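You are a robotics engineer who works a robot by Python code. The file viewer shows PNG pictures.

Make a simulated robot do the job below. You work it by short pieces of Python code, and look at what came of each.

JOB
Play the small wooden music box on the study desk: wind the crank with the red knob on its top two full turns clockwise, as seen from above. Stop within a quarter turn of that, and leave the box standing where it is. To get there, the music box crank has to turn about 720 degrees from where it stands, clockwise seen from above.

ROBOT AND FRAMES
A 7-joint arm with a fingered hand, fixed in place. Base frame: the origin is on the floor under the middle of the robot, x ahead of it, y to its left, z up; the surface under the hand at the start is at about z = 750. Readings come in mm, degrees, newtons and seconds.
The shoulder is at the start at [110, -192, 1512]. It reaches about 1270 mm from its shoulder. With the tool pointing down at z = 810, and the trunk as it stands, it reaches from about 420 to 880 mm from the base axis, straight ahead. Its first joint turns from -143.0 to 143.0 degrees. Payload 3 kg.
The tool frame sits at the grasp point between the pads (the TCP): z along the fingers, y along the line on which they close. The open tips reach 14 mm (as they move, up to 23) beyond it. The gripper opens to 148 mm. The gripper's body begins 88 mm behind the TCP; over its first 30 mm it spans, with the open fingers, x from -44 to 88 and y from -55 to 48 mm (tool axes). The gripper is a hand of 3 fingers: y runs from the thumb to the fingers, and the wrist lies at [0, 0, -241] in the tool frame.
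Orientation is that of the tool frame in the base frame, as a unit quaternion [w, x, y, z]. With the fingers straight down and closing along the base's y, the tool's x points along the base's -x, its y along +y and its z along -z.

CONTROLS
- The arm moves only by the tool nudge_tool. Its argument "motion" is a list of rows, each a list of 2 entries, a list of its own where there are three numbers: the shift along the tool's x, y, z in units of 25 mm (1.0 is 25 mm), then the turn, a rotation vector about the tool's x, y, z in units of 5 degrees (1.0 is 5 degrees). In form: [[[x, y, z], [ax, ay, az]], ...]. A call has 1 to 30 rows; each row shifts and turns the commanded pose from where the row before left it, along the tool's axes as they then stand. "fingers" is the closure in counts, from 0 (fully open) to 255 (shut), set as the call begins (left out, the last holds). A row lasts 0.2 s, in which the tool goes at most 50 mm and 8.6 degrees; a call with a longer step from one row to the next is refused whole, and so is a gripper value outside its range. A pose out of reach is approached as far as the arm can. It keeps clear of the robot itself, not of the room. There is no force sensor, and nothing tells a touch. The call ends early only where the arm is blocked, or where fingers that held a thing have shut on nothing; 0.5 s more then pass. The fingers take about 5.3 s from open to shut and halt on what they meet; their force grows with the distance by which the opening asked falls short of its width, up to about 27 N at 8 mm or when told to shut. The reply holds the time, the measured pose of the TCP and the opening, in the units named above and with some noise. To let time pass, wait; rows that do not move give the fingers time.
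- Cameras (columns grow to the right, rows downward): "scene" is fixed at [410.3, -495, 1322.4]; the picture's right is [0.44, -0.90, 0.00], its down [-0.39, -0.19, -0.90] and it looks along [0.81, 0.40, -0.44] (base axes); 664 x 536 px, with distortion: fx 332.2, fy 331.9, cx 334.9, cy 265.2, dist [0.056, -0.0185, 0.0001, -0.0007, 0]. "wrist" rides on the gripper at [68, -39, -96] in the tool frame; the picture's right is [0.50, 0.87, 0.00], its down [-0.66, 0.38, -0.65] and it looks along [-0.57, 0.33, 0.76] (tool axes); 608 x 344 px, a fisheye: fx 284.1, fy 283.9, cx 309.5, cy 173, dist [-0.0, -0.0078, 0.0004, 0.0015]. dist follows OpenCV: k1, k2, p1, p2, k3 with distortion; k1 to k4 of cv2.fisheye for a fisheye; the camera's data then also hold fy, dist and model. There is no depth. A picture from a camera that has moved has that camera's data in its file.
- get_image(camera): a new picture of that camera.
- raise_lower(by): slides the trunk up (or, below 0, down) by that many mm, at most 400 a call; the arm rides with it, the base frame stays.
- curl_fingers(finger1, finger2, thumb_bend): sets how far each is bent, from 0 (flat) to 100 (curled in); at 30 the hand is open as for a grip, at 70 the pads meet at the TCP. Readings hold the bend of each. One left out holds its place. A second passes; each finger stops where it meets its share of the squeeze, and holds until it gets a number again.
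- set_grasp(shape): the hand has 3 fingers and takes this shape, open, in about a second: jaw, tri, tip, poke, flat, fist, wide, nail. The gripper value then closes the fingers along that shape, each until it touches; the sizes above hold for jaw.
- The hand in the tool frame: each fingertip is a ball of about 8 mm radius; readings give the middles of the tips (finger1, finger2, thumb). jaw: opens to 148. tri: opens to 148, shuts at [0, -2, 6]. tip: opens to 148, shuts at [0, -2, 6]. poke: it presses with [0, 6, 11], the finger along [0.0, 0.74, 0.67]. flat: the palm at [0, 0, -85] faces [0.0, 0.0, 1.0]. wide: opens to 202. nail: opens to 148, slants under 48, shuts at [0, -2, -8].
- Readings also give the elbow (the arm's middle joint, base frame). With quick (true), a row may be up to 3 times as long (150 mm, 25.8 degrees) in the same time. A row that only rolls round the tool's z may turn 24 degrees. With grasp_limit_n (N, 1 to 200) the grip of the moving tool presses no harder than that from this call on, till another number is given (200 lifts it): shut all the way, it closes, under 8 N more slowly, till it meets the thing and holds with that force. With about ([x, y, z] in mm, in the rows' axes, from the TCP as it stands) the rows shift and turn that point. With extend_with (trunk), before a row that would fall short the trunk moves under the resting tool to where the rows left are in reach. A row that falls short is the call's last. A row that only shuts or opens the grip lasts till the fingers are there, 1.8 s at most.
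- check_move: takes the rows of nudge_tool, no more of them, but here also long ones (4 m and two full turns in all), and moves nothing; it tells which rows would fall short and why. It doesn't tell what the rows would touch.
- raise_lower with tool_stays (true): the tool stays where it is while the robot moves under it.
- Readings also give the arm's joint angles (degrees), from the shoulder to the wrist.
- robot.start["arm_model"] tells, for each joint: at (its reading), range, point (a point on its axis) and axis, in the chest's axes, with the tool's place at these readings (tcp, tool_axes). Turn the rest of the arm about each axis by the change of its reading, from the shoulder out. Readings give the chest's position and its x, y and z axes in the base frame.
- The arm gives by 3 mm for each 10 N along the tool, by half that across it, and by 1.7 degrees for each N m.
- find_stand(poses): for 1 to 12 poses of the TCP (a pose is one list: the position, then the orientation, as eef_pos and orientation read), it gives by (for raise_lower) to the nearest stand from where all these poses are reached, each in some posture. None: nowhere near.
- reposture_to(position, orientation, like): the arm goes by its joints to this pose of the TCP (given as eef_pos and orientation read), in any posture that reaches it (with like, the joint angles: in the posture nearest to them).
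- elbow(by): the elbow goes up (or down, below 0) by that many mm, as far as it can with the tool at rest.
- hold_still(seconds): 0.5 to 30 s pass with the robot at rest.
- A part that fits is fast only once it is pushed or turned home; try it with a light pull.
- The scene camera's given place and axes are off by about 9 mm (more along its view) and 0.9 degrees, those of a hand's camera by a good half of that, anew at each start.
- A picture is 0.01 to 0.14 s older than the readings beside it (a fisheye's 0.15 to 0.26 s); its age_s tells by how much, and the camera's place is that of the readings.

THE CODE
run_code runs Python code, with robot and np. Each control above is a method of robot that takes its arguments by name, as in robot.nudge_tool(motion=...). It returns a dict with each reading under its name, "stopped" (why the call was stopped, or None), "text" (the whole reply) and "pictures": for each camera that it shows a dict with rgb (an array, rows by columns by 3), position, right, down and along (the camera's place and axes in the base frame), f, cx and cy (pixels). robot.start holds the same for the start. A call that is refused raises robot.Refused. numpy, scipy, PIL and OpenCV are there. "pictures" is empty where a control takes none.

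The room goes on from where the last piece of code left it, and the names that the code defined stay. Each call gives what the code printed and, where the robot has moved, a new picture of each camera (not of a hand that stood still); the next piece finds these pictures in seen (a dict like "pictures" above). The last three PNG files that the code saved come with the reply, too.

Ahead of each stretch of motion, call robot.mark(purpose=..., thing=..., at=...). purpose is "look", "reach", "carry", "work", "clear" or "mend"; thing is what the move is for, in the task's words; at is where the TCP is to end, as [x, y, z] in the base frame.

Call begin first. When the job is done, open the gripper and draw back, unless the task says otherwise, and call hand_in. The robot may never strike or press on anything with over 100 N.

Request:
begin()

```text
The code runs in /workdir/runs/start0.
time_s: 0.0
eef_pos: [906.1, 13.8, 997.8]
orientation: [0.0, 0.0, 1.0, 0.0]
width: 147.9
shape: jaw
bend: [30.0, 30.0, 30.0]
fingertips: [[71.4, 41.3, 6.1], [-71.3, 41.5, 5.8], [0.0, -81.6, 5.3]]
joint angles: [9.7, 28.5, -16.6, 3.6, -2.5, -33.5, -67.0]
elbow: [657.6, -87.9, 1313.5]
trunk travel left (down, up): [-629.0, 261.0]
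chest position: [3.9, -1.4, 1426.6]
chest axes: [[1.0, 0.0, -0.0024], [0.0, 1.0, 0.0009], [0.0024, -0.0009, 1.0]]
at 0 s; pictures: scene, wrist
```

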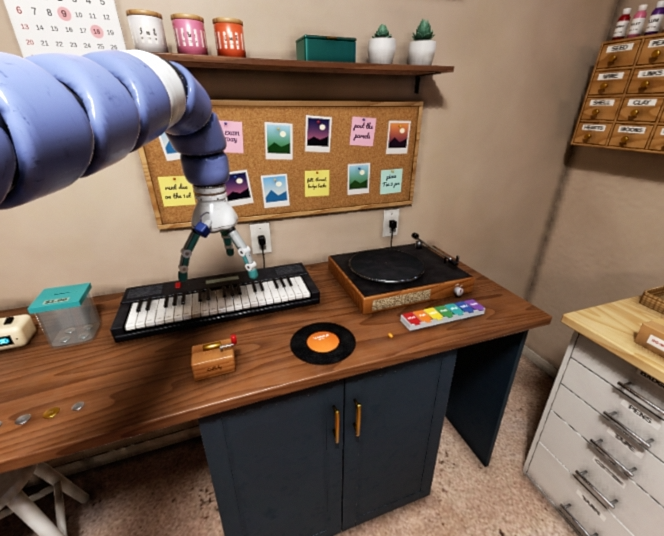

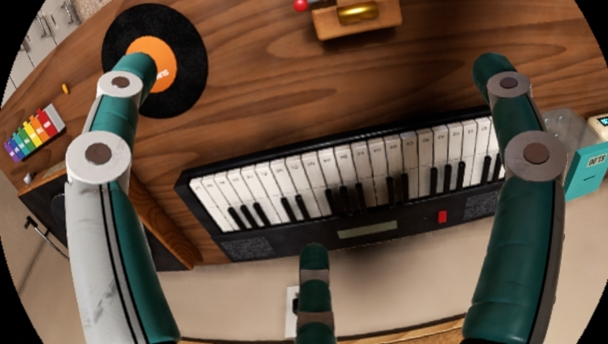

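```python
import cv2
from PIL import Image
s=robot.start
print({k:v for k,v in s.items() if k not in('pictures',)})
for n,p in s['pictures'].items():
    print(n,{k:v for k,v in p.items() if k!='rgb'})
def crop(p,x0,y0,x1,y1,k,name):
    im=Image.fromarray(p['rgb'][y0:y1,x0:x1]).resize(((x1-x0)*k,(y1-y0)*k),Image.BICUBIC); im.save(name)
crop(s['pictures']['scene'],175,320,255,390,12,'a.png')
crop(s['pictures']['wrist'],280,0,420,60,8,'b.png')
```

```text
{'stopped': None, 'text': 'time_s: 0.0\neef_pos: [906.1, 13.8, 997.8]\norientation: [0.0, 0.0, 1.0, 0.0]\nwidth: 147.9\nshape: jaw\nbend: [30.0, 30.0, 30.0]\nfingertips: [[71.4, 41.3, 6.1], [-71.3, 41.5, 5.8], [0.0, -81.6, 5.3]]\njoint angles: [9.7, 28.5, -16.6, 3.6, -2.5, -33.5, -67.0]\nelbow: [657.6, -87.9, 1313.5]\ntrunk travel left (down, up): [-629.0, 261.0]\nchest position: [3.9, -1.4, 1426.6]\nchest axes: [[1.0, 0.0, -0.0024], [0.0, 1.0, 0.0009], [0.0024, -0.0009, 1.0]]', 'time_s': 0.0, 'eef_pos': [906.1, 13.8, 997.8], 'orientation': [0.0, 0.0, 1.0, 0.0], 'width': 147.9, 'shape': 'jaw', 'bend': [30.0, 30.0, 30.0], 'fingertips': [[71.4, 41.3, 6.1], [-71.3, 41.5, 5.8], [0.0, -81.6, 5.3]], 'joint angles': [9.7, 28.5, -16.6, 3.6, -2.5, -33.5, -67.0], 'elbow': [657.6, -87.9, 1313.5], 'trunk travel left (down, up)': [-629.0, 261.0], 'chest position': [3.9, -1.4, 1426.6], 'chest axes': [[1.0, 0.0, -0.0024], [0.0, 1.0, 0.0009], [0.0024, -0.0009, 1.0]], 'arm_model': {'at': [9.72, 28.54, -16.62, 3.6, -2.46, -33.53, -66.99], 'range': [[-141.0, 141.0], [-24.0, 37.0], [-36.0, 36.0], [-17.0, 37.0], [-164.0, 164.0], [-39.0, 39.0], [-172.0, 172.0]], 'point': [[106.4, -190.7, 85.5], [210.1, -208.6, -112.3], [367.1, -212.4, -123.8], [658.3, -86.5, -113.7], [730.2, -56.0, -98.7], [899.8, 15.8, -182.9], [900.0, 15.7, -242.9]], 'axis':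 [[0.0024, -0.0009, -1.0], [-0.5067, -2.9569, 0.0014], [-0.1455, 0.024, -1.9946], [1.5906, -3.6666, -0.1602], [0.9041, 0.384, 0.1877], [1.1717, -2.7617, 0.0065], [0.0043, -0.0005, -1.0]], 'slides': [False, False, False, False, False, False, False], 'tcp': [900.8, 15.6, -423.6], 'tool_axes': [[-1.0, 0.0003, -0.0043], [0.0003, 1.0, -0.0005], [0.0043, -0.0005, -1.0]]}}
scene {'position': array([ 410.3, -495. , 1322.4]), 'right': array([ 0.4411, -0.8974,  0.    ]), 'down': array([-0.3927, -0.193 , -0.8992]), 'along': array([ 0.807 ,  0.3966, -0.4376]), 'f': 332.2, 'cx': 334.9, 'cy': 265.2, 'fy': 331.9, 'dist': array([ 0.056 , -0.0185,  0.0001, -0.0007,  0.    ]), 'model': 'radial', 'age_s': 0.134}
wrist {'position': array([ 836.1,  -24.5, 1093.3]), 'right': array([-5.006e-01,  8.657e-01,  1.000e-04]), 'down': array([0.6549, 0.3786, 0.6541]), 'along': array([ 0.5662,  0.3275, -0.7563]), 'f': 284.1, 'cx': 309.5, 'cy': 173.0, 'fy': 283.9, 'dist': array([-0.    , -0.0078,  0.0004,  0.0015]), 'model': 'fisheye', 'age_s': 0.256}
at 0 s; pictures: a.png, b.png
```

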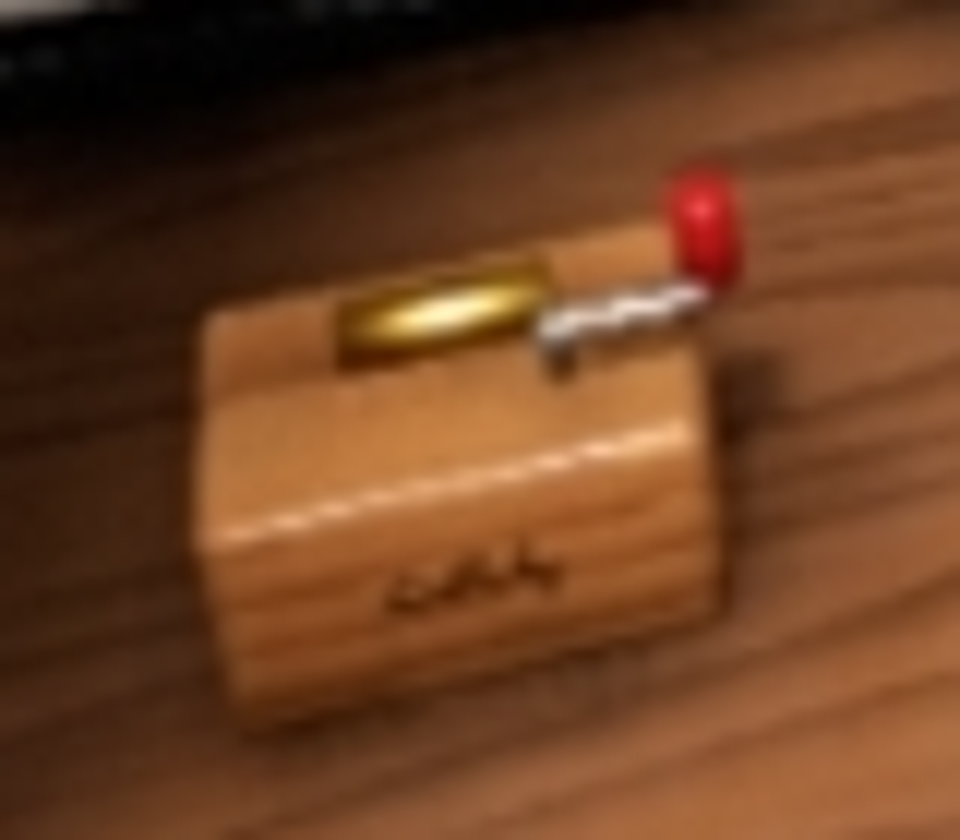

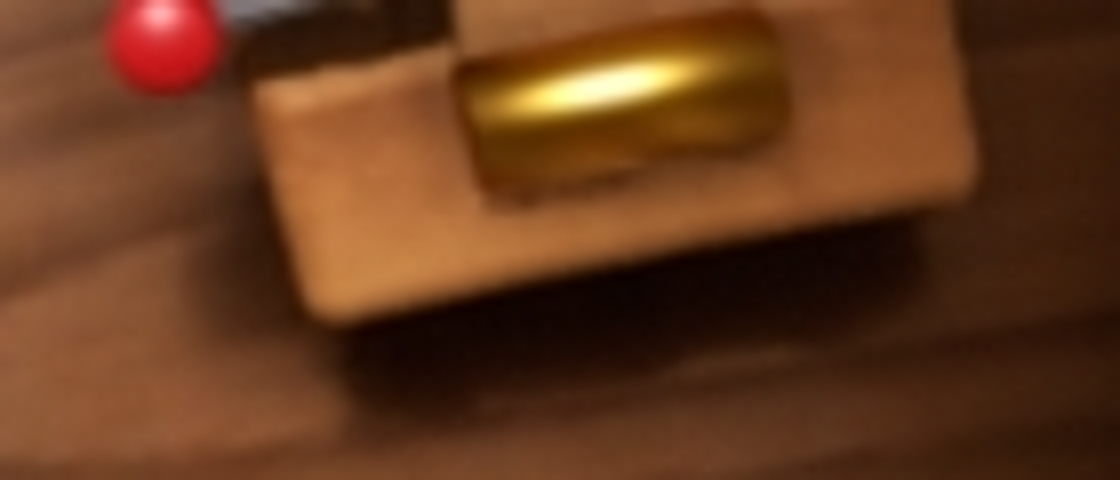

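```python
from scipy.spatial.transform import Rotation as Rot
def ray(p,u,v):
    K=np.array([[p['f'],0,p['cx']],[0,p['fy'],p['cy']],[0,0,1.]])
    pt=np.array([[[u,v]]],float)
    if p['model']=='fisheye': n=cv2.fisheye.undistortPoints(pt,K,np.array(p['dist'],float))[0,0]
    else: n=cv2.undistortPoints(pt,K,np.array(p['dist'],float))[0,0]
    d=n[0]*np.array(p['right'])+n[1]*np.array(p['down'])+np.array(p['along'])
    return np.array(p['position'],float),d/np.linalg.norm(d)
def proj(p,P):
    P=np.atleast_2d(np.array(P,float))-p['position']
    c=np.stack([P@p['right'],P@p['down'],P@p['along']],1)
    K=np.array([[p['f'],0,p['cx']],[0,p['fy'],p['cy']],[0,0,1.]])
    if p['model']=='fisheye': r=cv2.fisheye.projectPoints(c[:,None,:],np.zeros(3),np.zeros(3),K,np.array(p['dist'],float))[0]
    else: r=cv2.projectPoints(c,np.zeros(3),np.zeros(3),K,np.array(p['dist'],float))[0]
    return r[:,0,:]
def onz(p,u,v,z):
    o,d=ray(p,u,v); return o+d*(z-o[2])/d[2]
def tri(rs):
    A=np.zeros((3,3));b=np.zeros(3)
    for o,d in rs:
        M=np.eye(3)-np.outer(d,d);A+=M;b+=M@o
    P=np.linalg.solve(A,b)
    return P,[float(np.linalg.norm(np.cross(P-o,d))) for o,d in rs]
S0=s['pictures']['scene'];W0=s['pictures']['wrist']
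sp=lambda x,y:(175+x/12-.5,320+y/12-.5)
wp=lambda x,y:(280+x/8-.5,y/8-.5)
np.set_printoptions(precision=1,suppress=True)
print('knob',tri([ray(S0,*sp(703,215)),ray(W0,*wp(165,40))]))
print('back right',tri([ray(S0,*sp(675,222)),ray(W0,*wp(318,325))]))
print('back left',tri([ray(S0,*sp(207,315)),ray(W0,*wp(980,192))]))
print('cyl',tri([ray(S0,*sp(445,305)),ray(W0,*wp(625,100))]))
for n,q in dict(fl_bottom=(245,730),fr_bottom=(722,610)).items(): print(n,onz(S0,*sp(*q),750))
for z in (790,800,810):
  print(z,[onz(S0,*sp(*q),z) for q in [(200,545),(700,425),(207,315),(560,370)]])
for z in (810,820,830):
  print(z,[onz(S0,*sp(*q),z) for q in [(555,328),(705,290)]])
# hand in the scene camera
R0=Rot.from_quat([0,1,0,0]).as_matrix()
tips=np.array(s['eef_pos'])+np.array(s['fingertips'])@R0.T
print(proj(S0,tips),proj(W0,tips))
crop(S0,160,180,280,300,8,'a.png')
```

```text
knob (array([864.4, -14.4, 837.1]), [2.7776552371089815, 2.777655237109114])
back right (array([891.4,  22.2, 803.7]), [2.986937085334515, 2.9869370853346564])
back left (array([829.4,  84.2, 803. ]), [2.908241439219846, 2.9082414392199016])
cyl (array([845.6,  37.5, 810.5]), [2.6916343391150974, 2.6916343391151654])
fl_bottom [786.8  45.2 750. ]
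fr_bottom [849.6 -14.5 750. ]
790 [array([790.5,  51.1, 790. ]), array([855.7, -10. , 790. ]), array([838.6, 101.8, 790. ]), array([856.2,  26. , 790. ])]
800 [array([783.3,  40.9, 800. ]), array([847.3, -19.1, 800. ]), array([830.6,  90.6, 800. ]), array([847.9,  16.2, 800. ])]
810 [array([776.2,  30.6, 810. ]), array([839. , -28.2, 810. ]), array([822.5,  79.4, 810. ]), array([839.5,   6.4, 810. ])]
810 [array([848.3,  16. , 810. ]), array([869.5,  -2.2, 810. ])]
820 [array([839.8,   6.1, 820. ]), array([860.5, -11.8, 820. ])]
830 [array([831.2,  -3.9, 830. ]), array([851.6, -21.5, 830. ])]
[[189.  276.9]
 [235.7 252.3]
 [258.  274.3]] [[474.1  85. ]
 [307.  258.1]
 [138.7  87.2]]
at 0 s; pictures: a.png
```

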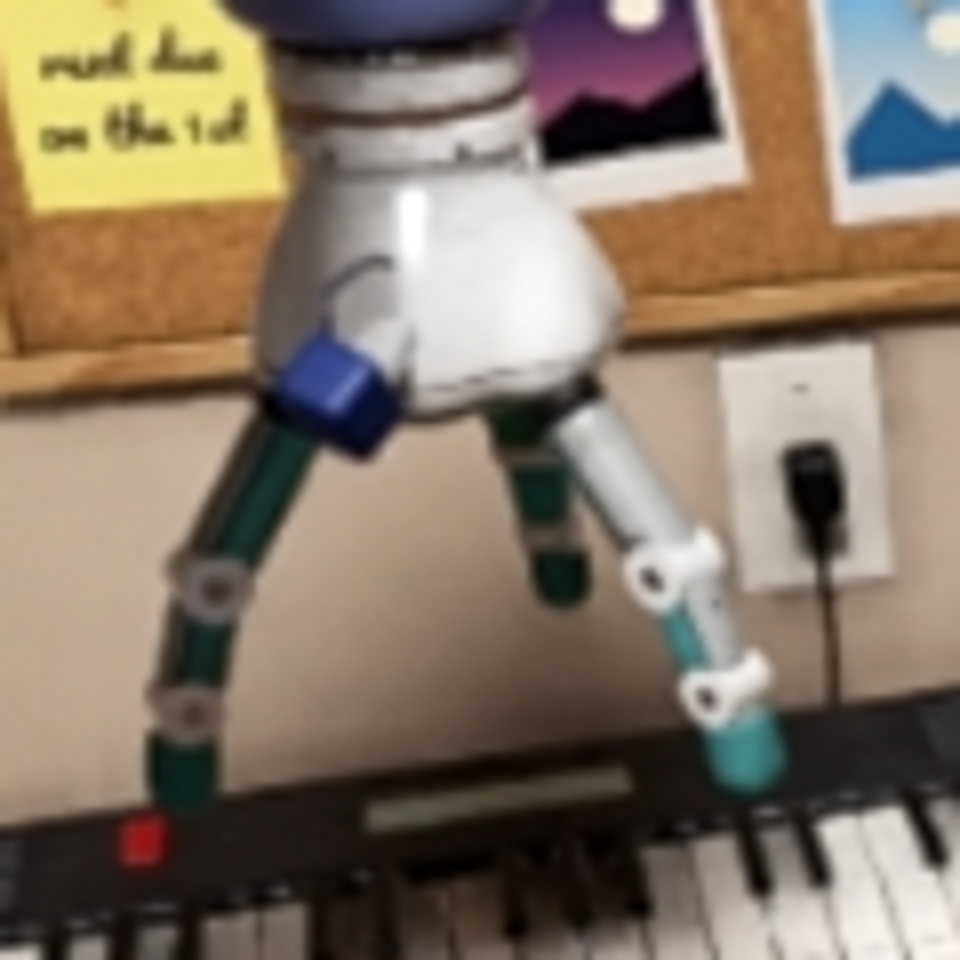

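```python
def avg(cam,n=6):
    rs=[robot.get_image(camera=cam) for _ in range(n)]
    ps=[r['pictures'][cam] for r in rs]
    p=dict(ps[-1]); p['rgb']=np.mean([q['rgb'].astype(float) for q in ps],0).round().astype(np.uint8)
    for k in('position','right','down','along'): p[k]=np.mean([q[k] for q in ps],0)
    p['reads']=[{k:v for k,v in r.items() if k!='pictures'} for r in rs]
    p['poss']=[q['position'] for q in ps]
    return p
W0a=avg('wrist');S0a=avg('scene')
print(W0a['reads'][-1]); print(W0a['poss'])
crop(W0a,0,0,608,344,3,'a.png')
crop(S0a,175,320,255,390,12,'b.png')
q=[0,0,1,0]
poses=[[845+33*np.cos(a),10+33*np.sin(a),835]+q for a in np.linspace(0,2*np.pi,8,endpoint=False)]
print(robot.find_stand(poses=poses)['text'])
print(robot.check_move(motion=[[[41/25,-28/25,160/25],[0,0,0]],[[-20/25,24/25,0],[0,0,0]],[[-20/25,24/25,0],[0,0,0]],[[-20/25,0,0],[0,0,0]]])['text'])
```

```text
{'stopped': None, 'text': 'taken', 'taken': ''}
[array([ 836.1,  -24.5, 1093.3]), array([ 836.1,  -24.5, 1093.3]), array([ 836.1,  -24.5, 1093.3]), array([ 836.1,  -24.5, 1093.3]), array([ 836.1,  -24.5, 1093.3]), array([ 836.1,  -24.5, 1093.3])]
by: -200.0
would fall short: row 3, 4 (row 3: the arm can't take that pose from this posture; short by 16.0 mm and 0.0 degrees; the last pose is in reach with the trunk moved by -150.0 mm; with extend_with the robot looks for a place from which the rows are in reach)
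fingertips at the last pose, as now bent (base frame): [[852.0, 76.0, 834.0], [994.0, 76.0, 834.0], [923.0, -47.0, 834.0]]
at 0 s; pictures: scene, wrist, a.png, b.png
```

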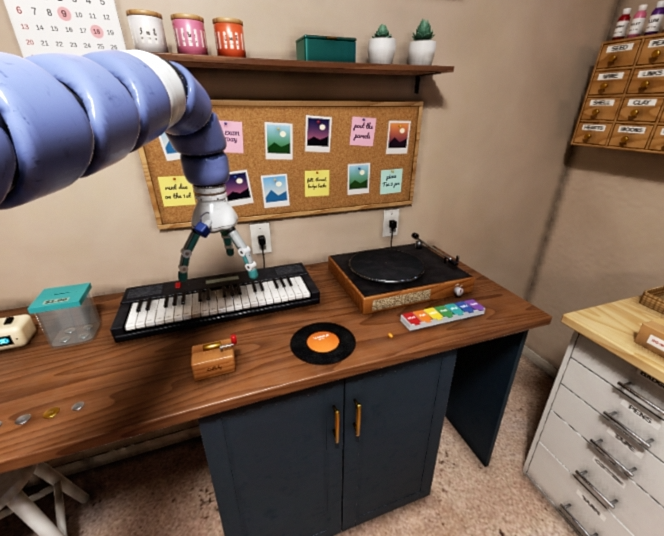

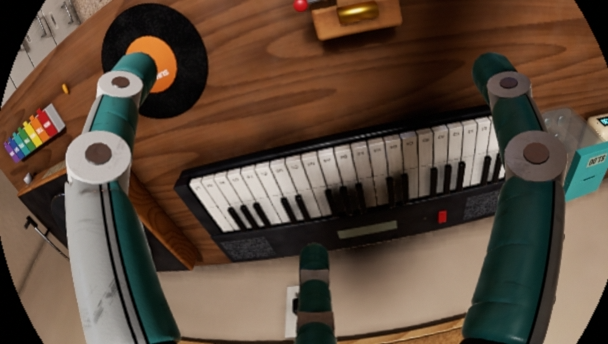

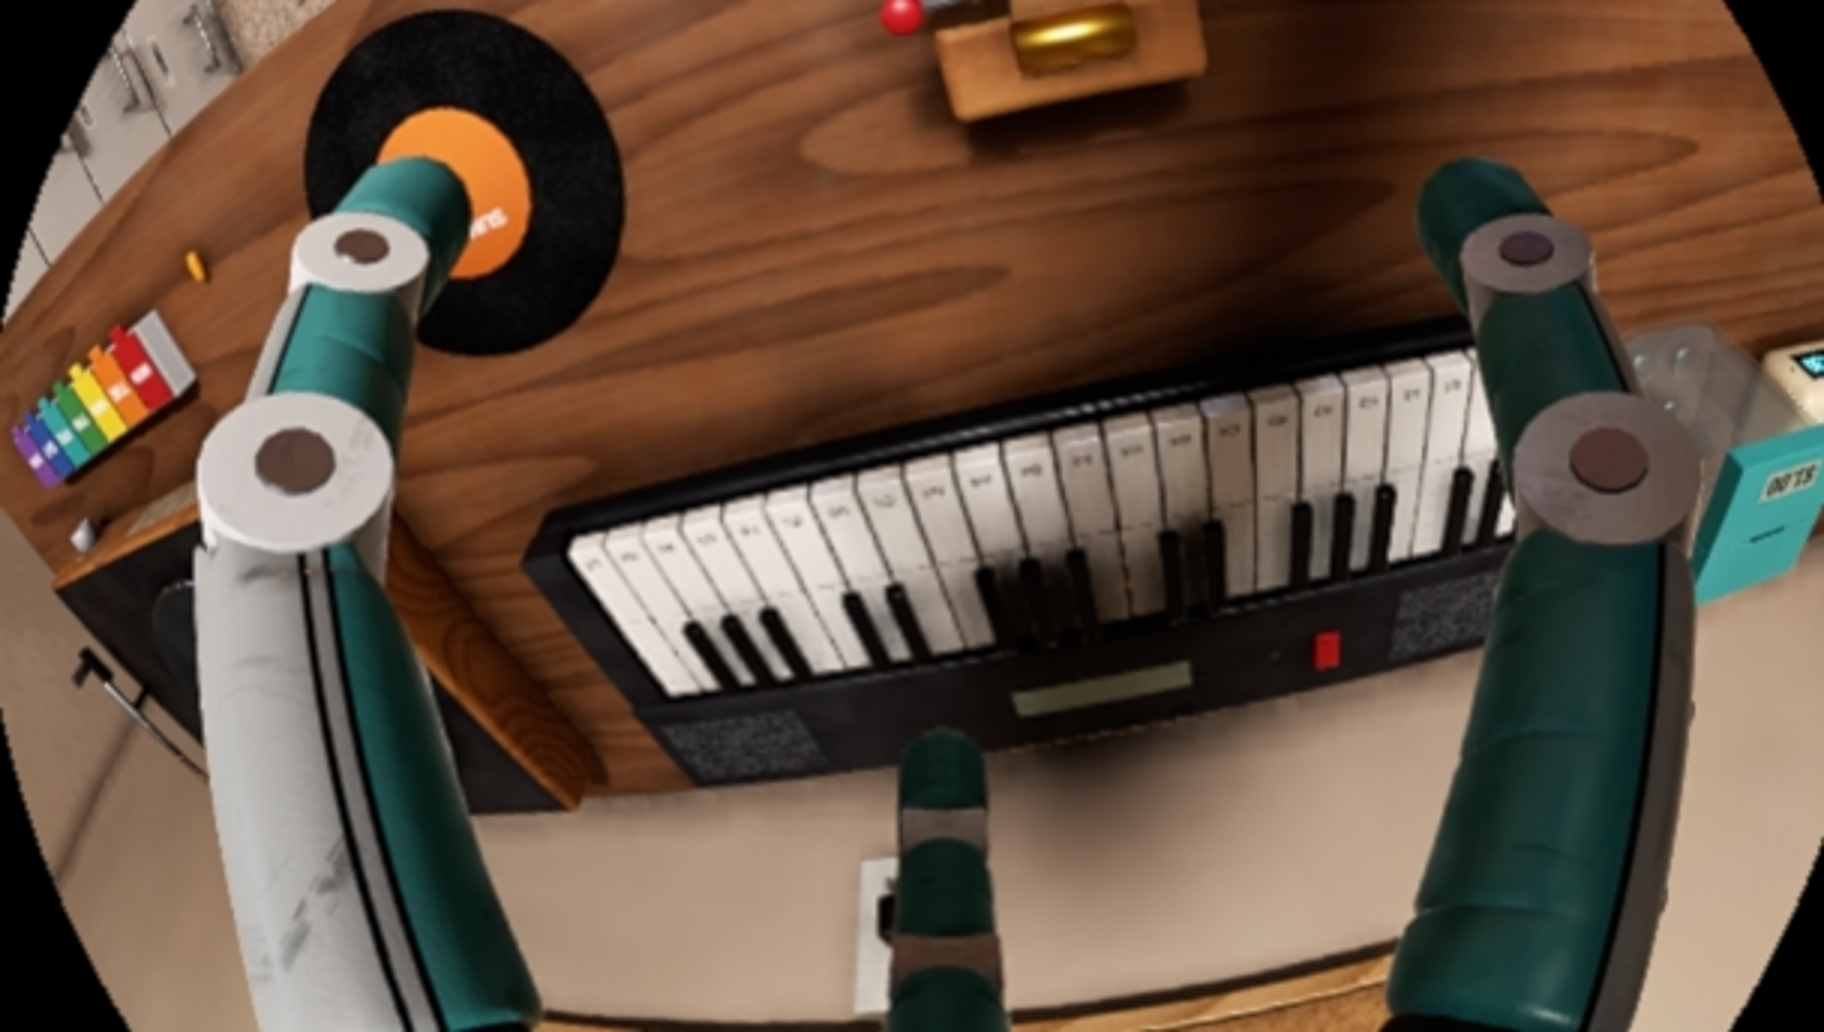

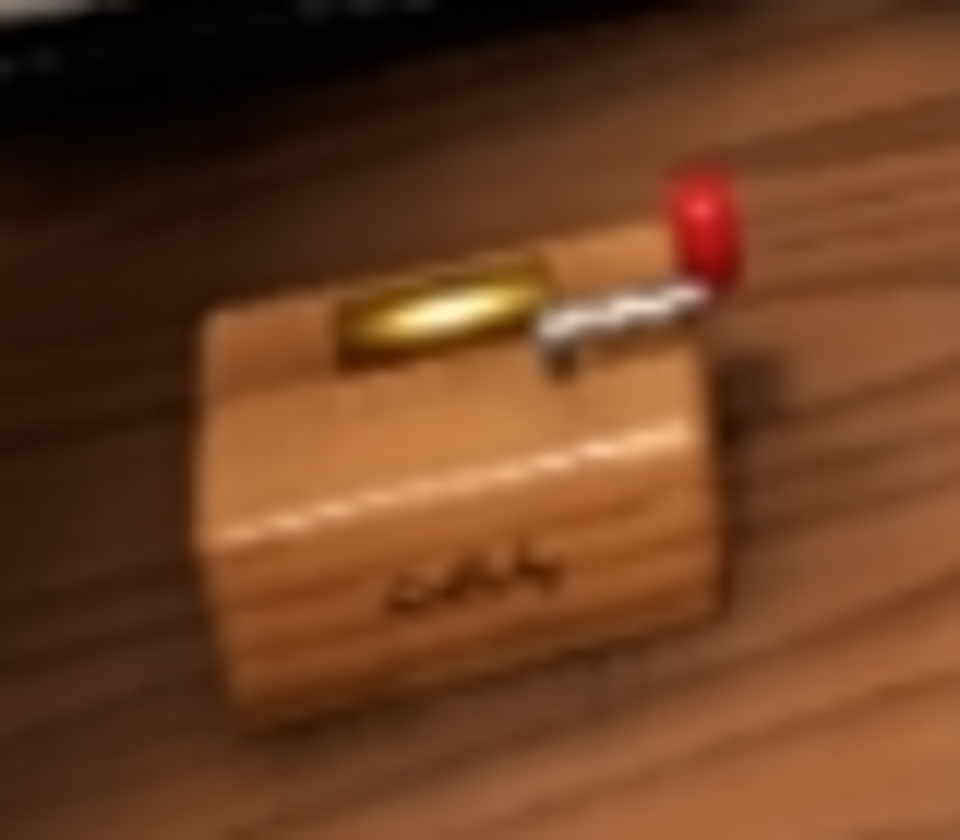

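```python
cur=np.array([904.2,14.5,999.7])
def rows_from(P0,pts,R=R0):
    out=[];p=np.array(P0,float)
    for q_ in pts:
        d=R.T@(np.array(q_)-p); out.append([list(map(float,d/25)),[0,0,0]]); p=np.array(q_,float)
    return out
for dz in (0,40,80,100,120,160,200):
  for rr in (35,55):
    pts=[[845+rr*np.cos(a),10+rr*np.sin(a),830+dz] for a in -np.pi/4-np.linspace(0,4*np.pi,25)]
    print(dz,rr,robot.check_move(motion=rows_from(cur,pts))['text'].split('\n')[0][:200])
```

```text
0 35 every row is in reach
0 55 would fall short: row 11, 23 (row 11: the arm can't take that pose from this posture; short by 19.0 mm and 0.0 degrees; another posture of the arm reaches the last pose; with extend_with the robot loo
40 35 every row is in reach
40 55 every row is in reach
80 35 every row is in reach
80 55 every row is in reach
100 35 every row is in reach
100 55 every row is in reach
120 35 every row is in reach
120 55 every row is in reach
160 35 every row is in reach
160 55 would fall short: row 4, 5, 17 (row 4: joint 3, 6 at its end (1 is at the shoulder); short by 5.0 mm and 0.0 degrees; another posture of the arm reaches the last pose; with extend_with the robot looks
200 35 every row is in reach
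200 55 would fall short: row 4, 5, 6, 16, 17, 18 (row 4: joint 3, 6 at its end (1 is at the shoulder); short by 14.0 mm and 0.0 degrees; another posture of the arm reaches the last pose; with extend_with the
at 0 s; pictures: scene, wrist
```

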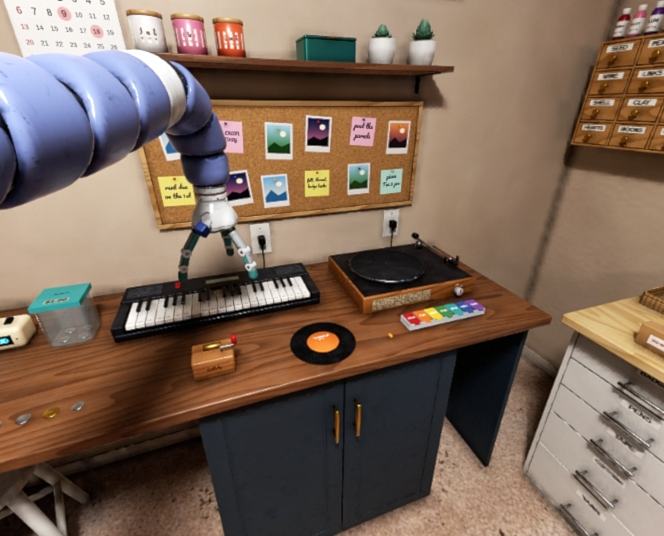

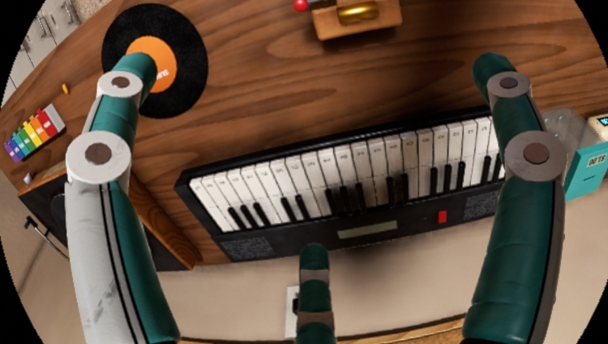

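```python
def show(r): print({k:v for k,v in r.items() if k not in('pictures','text','chest axes')})
robot.mark(purpose="reach",thing="red knob of the music box crank",at=[865,-14,835])
r1=robot.raise_lower(by=-70); show(r1)
W1=avg('wrist',4);S1=avg('scene',4)
print(W1['position'],W1['along'])
crop(W1,250,0,480,80,6,'a.png')
```

```text
{'stopped': None, 'time_s': 1.3, 'eef_pos': [905.2, 12.5, 929.4], 'orientation': [-0.001, 0.0, 1.0, 0.0], 'width': 147.9, 'shape': 'jaw', 'bend': [30.0, 30.0, 30.0], 'fingertips': [[71.4, 41.3, 6.1], [-71.3, 41.5, 5.8], [0.0, -81.6, 5.3]], 'joint angles': [9.8, 28.5, -16.6, 3.7, -2.5, -33.6, -67.1], 'elbow': [660.5, -88.2, 1238.8], 'trunk travel left (down, up)': [-559.0, 331.0], 'chest position': [3.4, -1.1, 1357.5]}
[ 837.8  -24.7 1024.9] [ 0.6  0.3 -0.8]
at 1 s; pictures: scene, wrist, a.png
```

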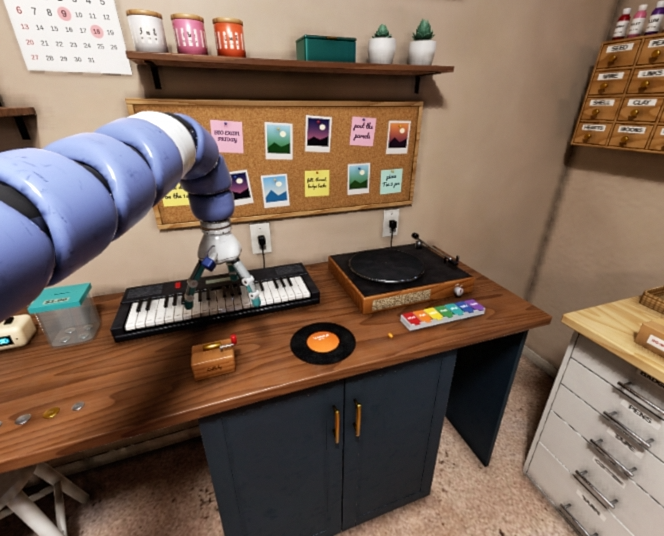

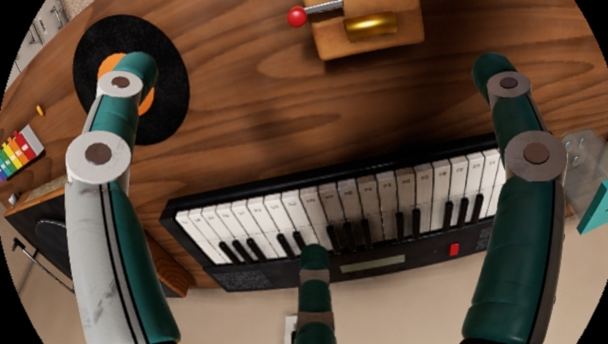

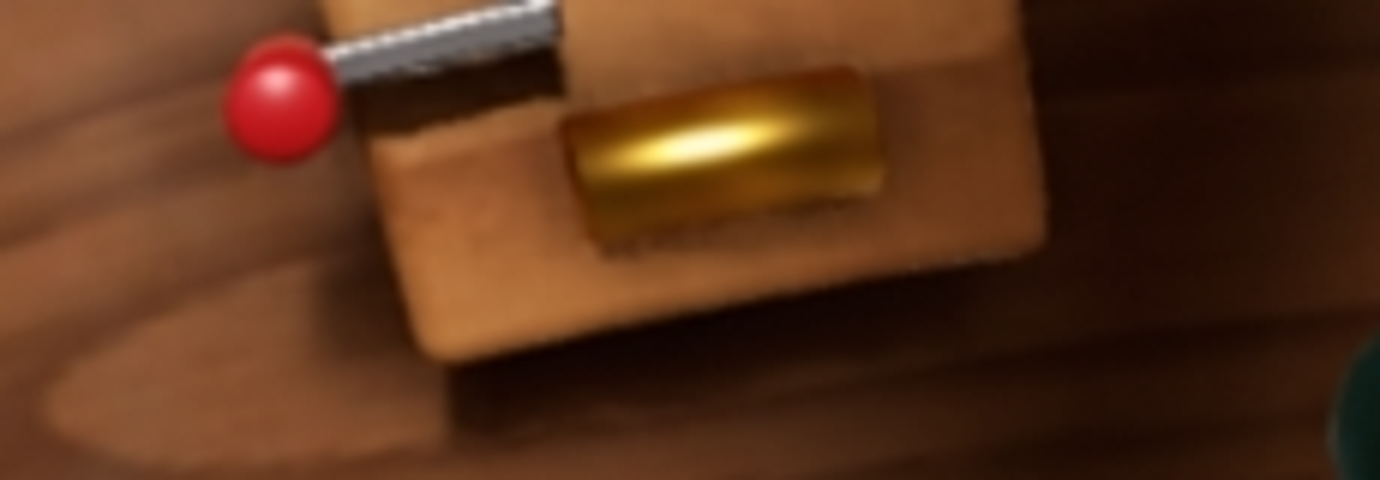

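```python
def ease(P0,P1,n):
    t=np.linspace(0,1,n+1)[1:]; e=t*t*(3-2*t)
    return [np.array(P0)+(np.array(P1)-np.array(P0))*k for k in e]
cmd=np.array([905.2,13.8,929.0])
tgt=np.array([864.,-14.,882.])
r2=robot.nudge_tool(motion=rows_from(cmd,ease(cmd,tgt,12)),fingers=170); cmd=tgt; show(r2)
W2=avg('wrist',4);S2=avg('scene',4)
print(W2['position'],r2['pictures']['wrist']['position'] if r2['pictures'] else None)
crop(W2,150,0,500,230,4,'a.png')
crop(S2,175,280,285,390,9,'b.png')
```

```text
{'stopped': None, 'time_s': 4.9, 'eef_pos': [863.9, -12.5, 883.0], 'orientation': [-0.001, 0.0, 1.0, 0.0], 'width': 48.4, 'shape': 'jaw', 'bend': [57.0, 57.0, 56.0], 'fingertips': [[28.0, 16.0, 6.7], [-27.8, 16.2, 5.7], [0.6, -33.1, 6.1]], 'joint angles': [26.9, 31.1, -27.5, -2.0, 2.8, -28.0, -62.2], 'elbow': [640.1, -128.9, 1258.7], "joints allow a turn about the tool's z of": [240.0, -110.0], 'trunk travel left (down, up)': [-559.0, 331.0], 'chest position': [3.8, -1.6, 1357.4]}
[795.6 -51.4 978.2] None
at 5 s; pictures: scene, wrist, a.png, b.png
```

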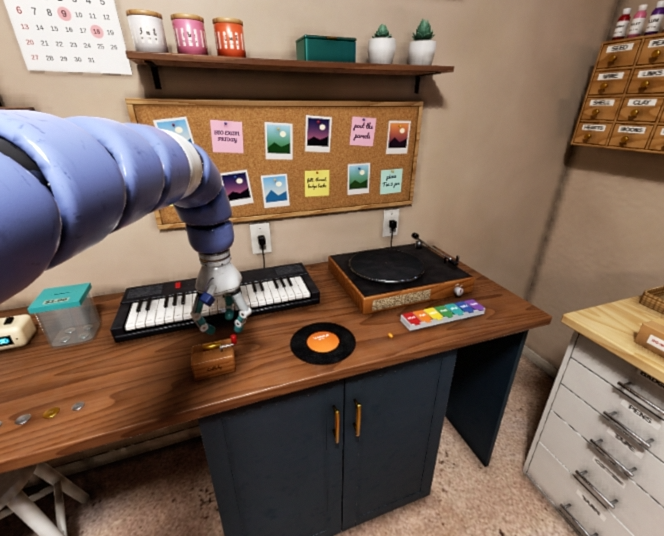

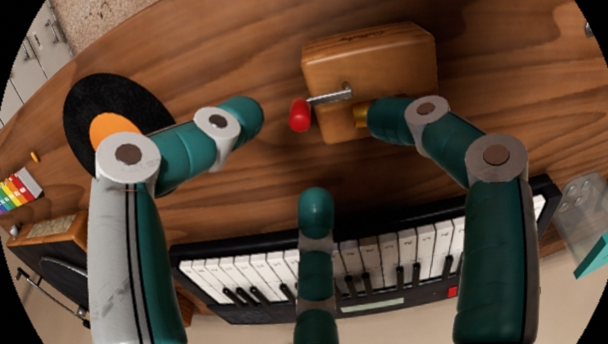

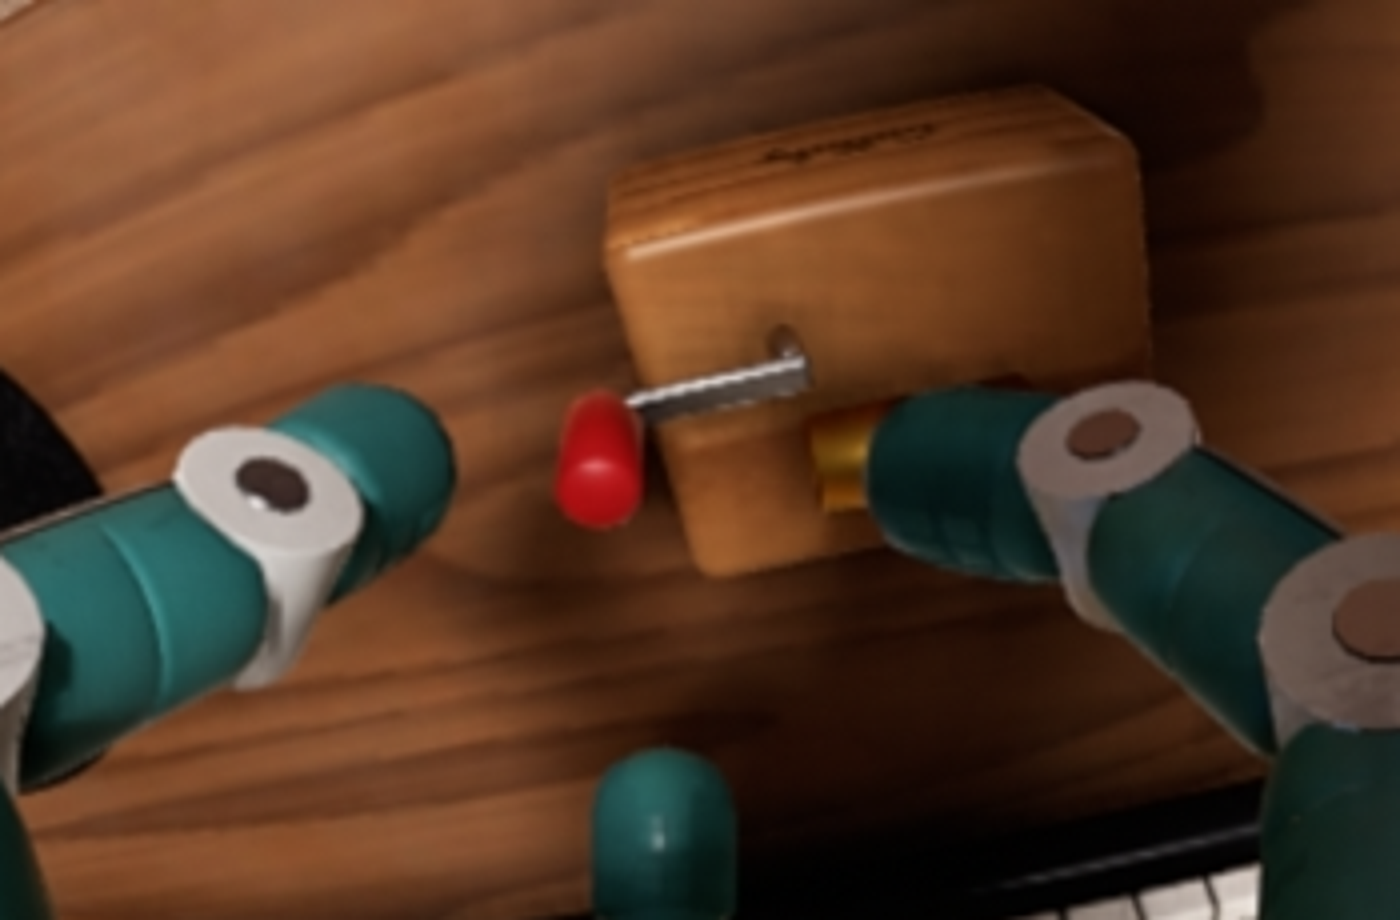

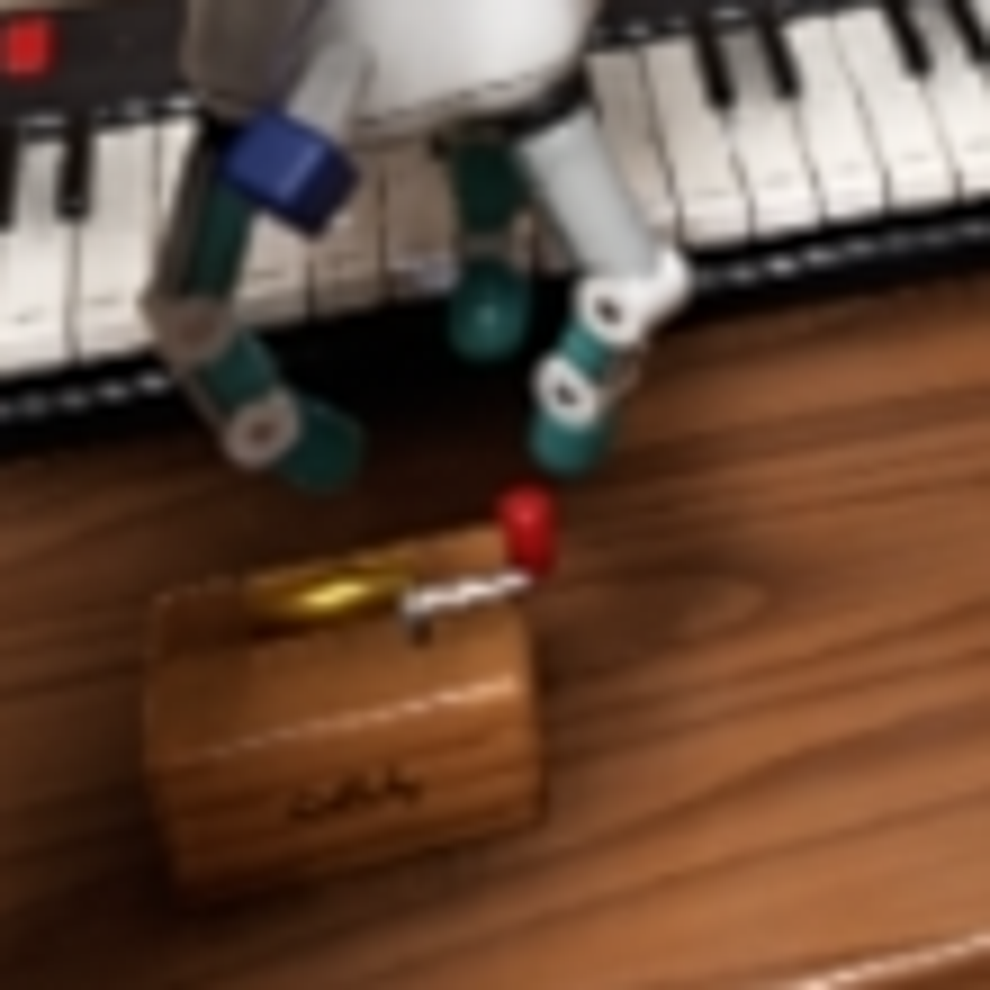

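```python
from PIL import ImageDraw
def overlay(p,x0,y0,x1,y1,k,name,pts=(),balls=(),lines=()):
    im=Image.fromarray(p['rgb'][y0:y1,x0:x1]).resize(((x1-x0)*k,(y1-y0)*k),Image.BICUBIC);d=ImageDraw.Draw(im)
    T=lambda uv:[((u+.5-x0)*k,(v+.5-y0)*k) for u,v in uv]
    for P in pts:
        (u,v),=T(proj(p,P)); d.line([u-5,v,u+5,v],fill='cyan');d.line([u,v-5,u,v+5],fill='cyan')
    for P,r in balls:
        a=np.array(P)-p['position'];a/=np.linalg.norm(a);e1=np.cross(a,[1,0,0.3]);e1/=np.linalg.norm(e1);e2=np.cross(a,e1)
        d.line(T(proj(p,[P+r*(np.cos(t)*e1+np.sin(t)*e2) for t in np.linspace(0,2*np.pi,40)])),fill='yellow')
    for L in lines: d.line(T(proj(p,L)),fill='lime')
    im.save(name)
camT=np.array([68,-39,-96.])
def camR(p): return np.stack([p['right'],p['down'],p['along']],1)
Rc_tool=R0.T@camR(W0a)
def toolpose(W):
    R=camR(W)@Rc_tool.T
    return W['position']-R@camT,R
np.set_printoptions(precision=3,suppress=True)
print(Rc_tool)
for W in (W0a,W1,W2):
    t,R=toolpose(W);print(t,Rot.from_matrix(R@R0.T).as_rotvec(degrees=True))
t,R=toolpose(W2);tp2=t+np.array(r2['fingertips'])@R.T
overlay(W2,190,70,440,250,6,'a.png',tp2,[(P,8) for P in tp2])
t,R=toolpose(W1);tp1=t+np.array(r1['fingertips'])@R.T
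overlay(W1,80,30,550,300,3,'b.png',tp1,[(P,8) for P in tp1])
crop(W2,280,70,370,145,14,'c.png')
```

```text
[[ 0.501 -0.655 -0.566]
 [ 0.866  0.379  0.328]
 [-0.    -0.654  0.756]]
[904.096  14.498 997.324] [0. 0. 0.]
[905.856  14.278 928.935] [ 0.043 -0.001 -0.076]
[863.618 -12.182 882.319] [ 0.175  0.012 -0.066]
at 5 s; pictures: a.png, b.png, c.png
```

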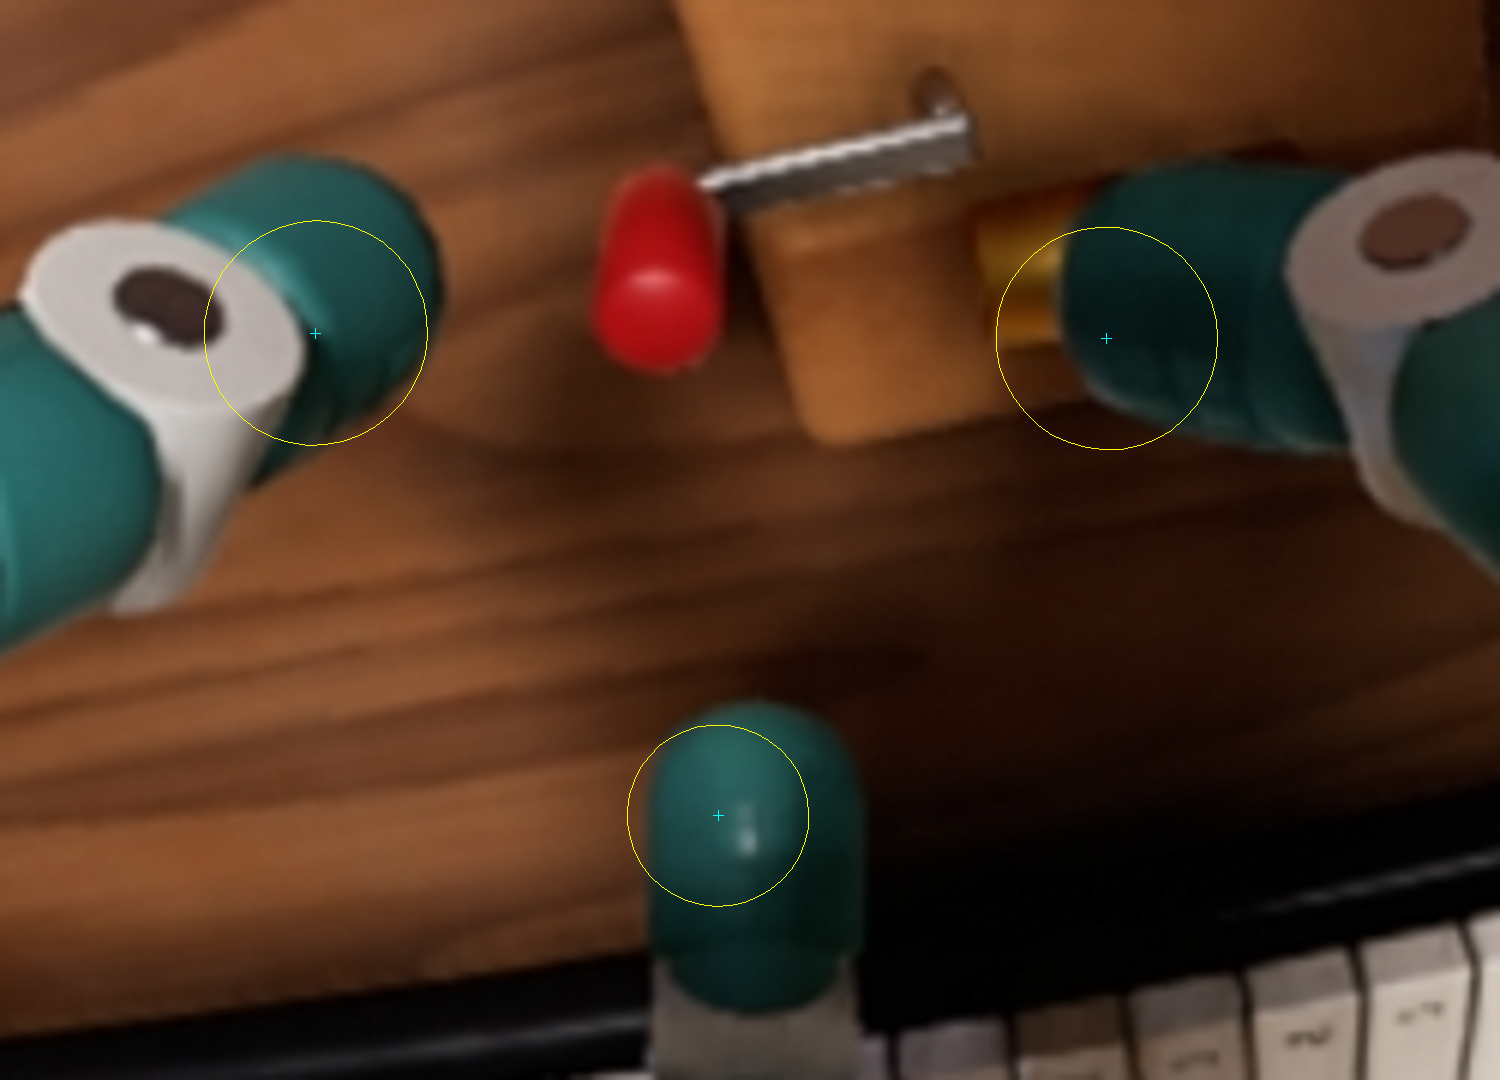

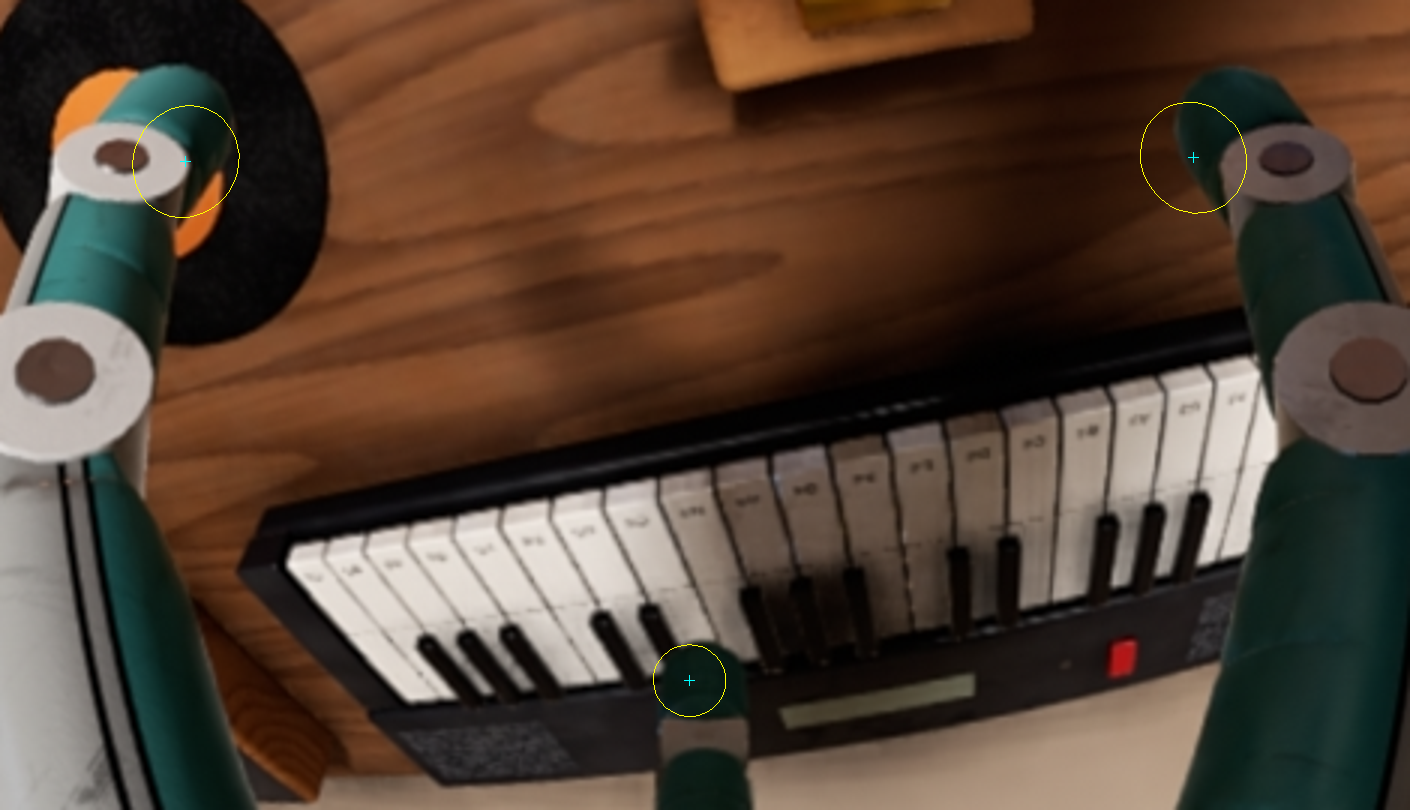

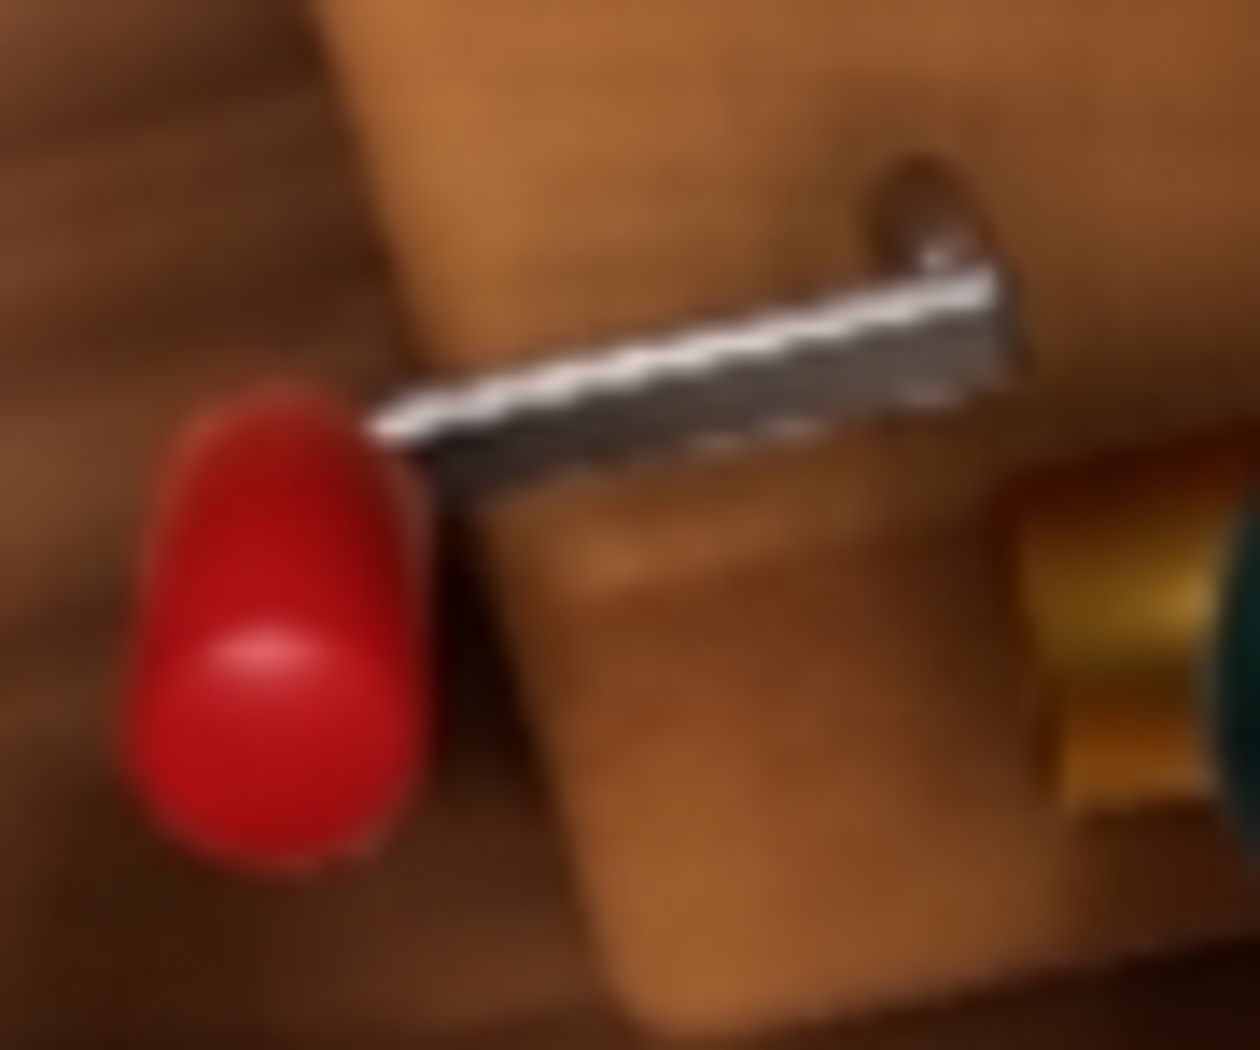

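```python
def ortho(p,z,x0=700,x1=1250,y0=-300,y1=400,res=1.0):
    xs=np.arange(x0,x1,res);ys=np.arange(y0,y1,res)
    X,Y=np.meshgrid(xs,ys,indexing='ij')
    uv=proj(p,np.stack([X.ravel(),Y.ravel(),np.full(X.size,z)],1)).reshape(X.shape+(2,)).astype(np.float32)
    return cv2.remap(p['rgb'],uv[...,0],uv[...,1],cv2.INTER_CUBIC),uv
views=dict(W0=W0a,W1=W1,W2=W2,S=S0a)
O={k:ortho(v,765) for k,v in views.items()}
Image.fromarray(np.vstack([np.hstack([O['W0'][0][::-1,::-1],O['W1'][0][::-1,::-1]]),np.hstack([O['W2'][0][::-1,::-1],O['S'][0][::-1,::-1]])])).save('a.png')
def blob(p,box,fn):
    x0,y0,x1,y1=box;k=8
    im=np.array(Image.fromarray(p['rgb'][y0:y1,x0:x1]).resize(((x1-x0)*k,(y1-y0)*k),Image.BICUBIC)).astype(float)
    m=fn(im).astype(np.uint8)
    cs,_=cv2.findContours(m,cv2.RETR_EXTERNAL,cv2.CHAIN_APPROX_NONE);c=max(cs,key=cv2.contourArea)
    M=cv2.moments(c);cen=np.array([M['m10'],M['m01']])/M['m00']
    f=lambda a:(a+.5)/k-.5+[x0,y0]
    return f(cen),f(c[:,0,:].astype(float))
red=lambda im:(im[...,1]<0.36*im[...,0])&(im[...,0]>85)
kb=dict(W0=(288,0,314,18),W1=(282,2,312,32),W2=(284,92,316,138),S=(226,330,241,348))
for k,b in kb.items():
    c,ct=blob(views[k],b,red);print(k,c,ct.min(0),ct.max(0))
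bb=dict(W0=(432,205,452,228),W1=(445,238,465,262),W2=(443,280,463,302),S=(172,280,184,292))
for k,b in bb.items():
    c,ct=blob(views[k],b,red);print('btn',k,c,ct.min(0),ct.max(0))
crop(S0a,100,250,500,390,4,'b.png')
crop(W2,0,0,608,344,3,'c.png')
```

```text
W0 [300.407   5.805] [292.938  -0.438] [308.062  11.562]
W1 [296.558  17.059] [286.688   6.688] [306.438  26.938]
W2 [299.215 115.949] [287.688  98.312] [310.062 132.188]
S [233.359 338.51 ] [230.062 333.562] [236.188 343.688]
btn W0 [442.023 216.279] [438.062 210.312] [445.938 222.438]
btn W1 [453.816 248.982] [449.188 242.812] [458.562 255.312]
btn W2 [451.706 291.227] [446.688 285.938] [456.812 296.688]
btn S [177.345 284.651] [174.562 281.688] [179.938 287.688]
at 5 s; pictures: a.png, b.png, c.png
```

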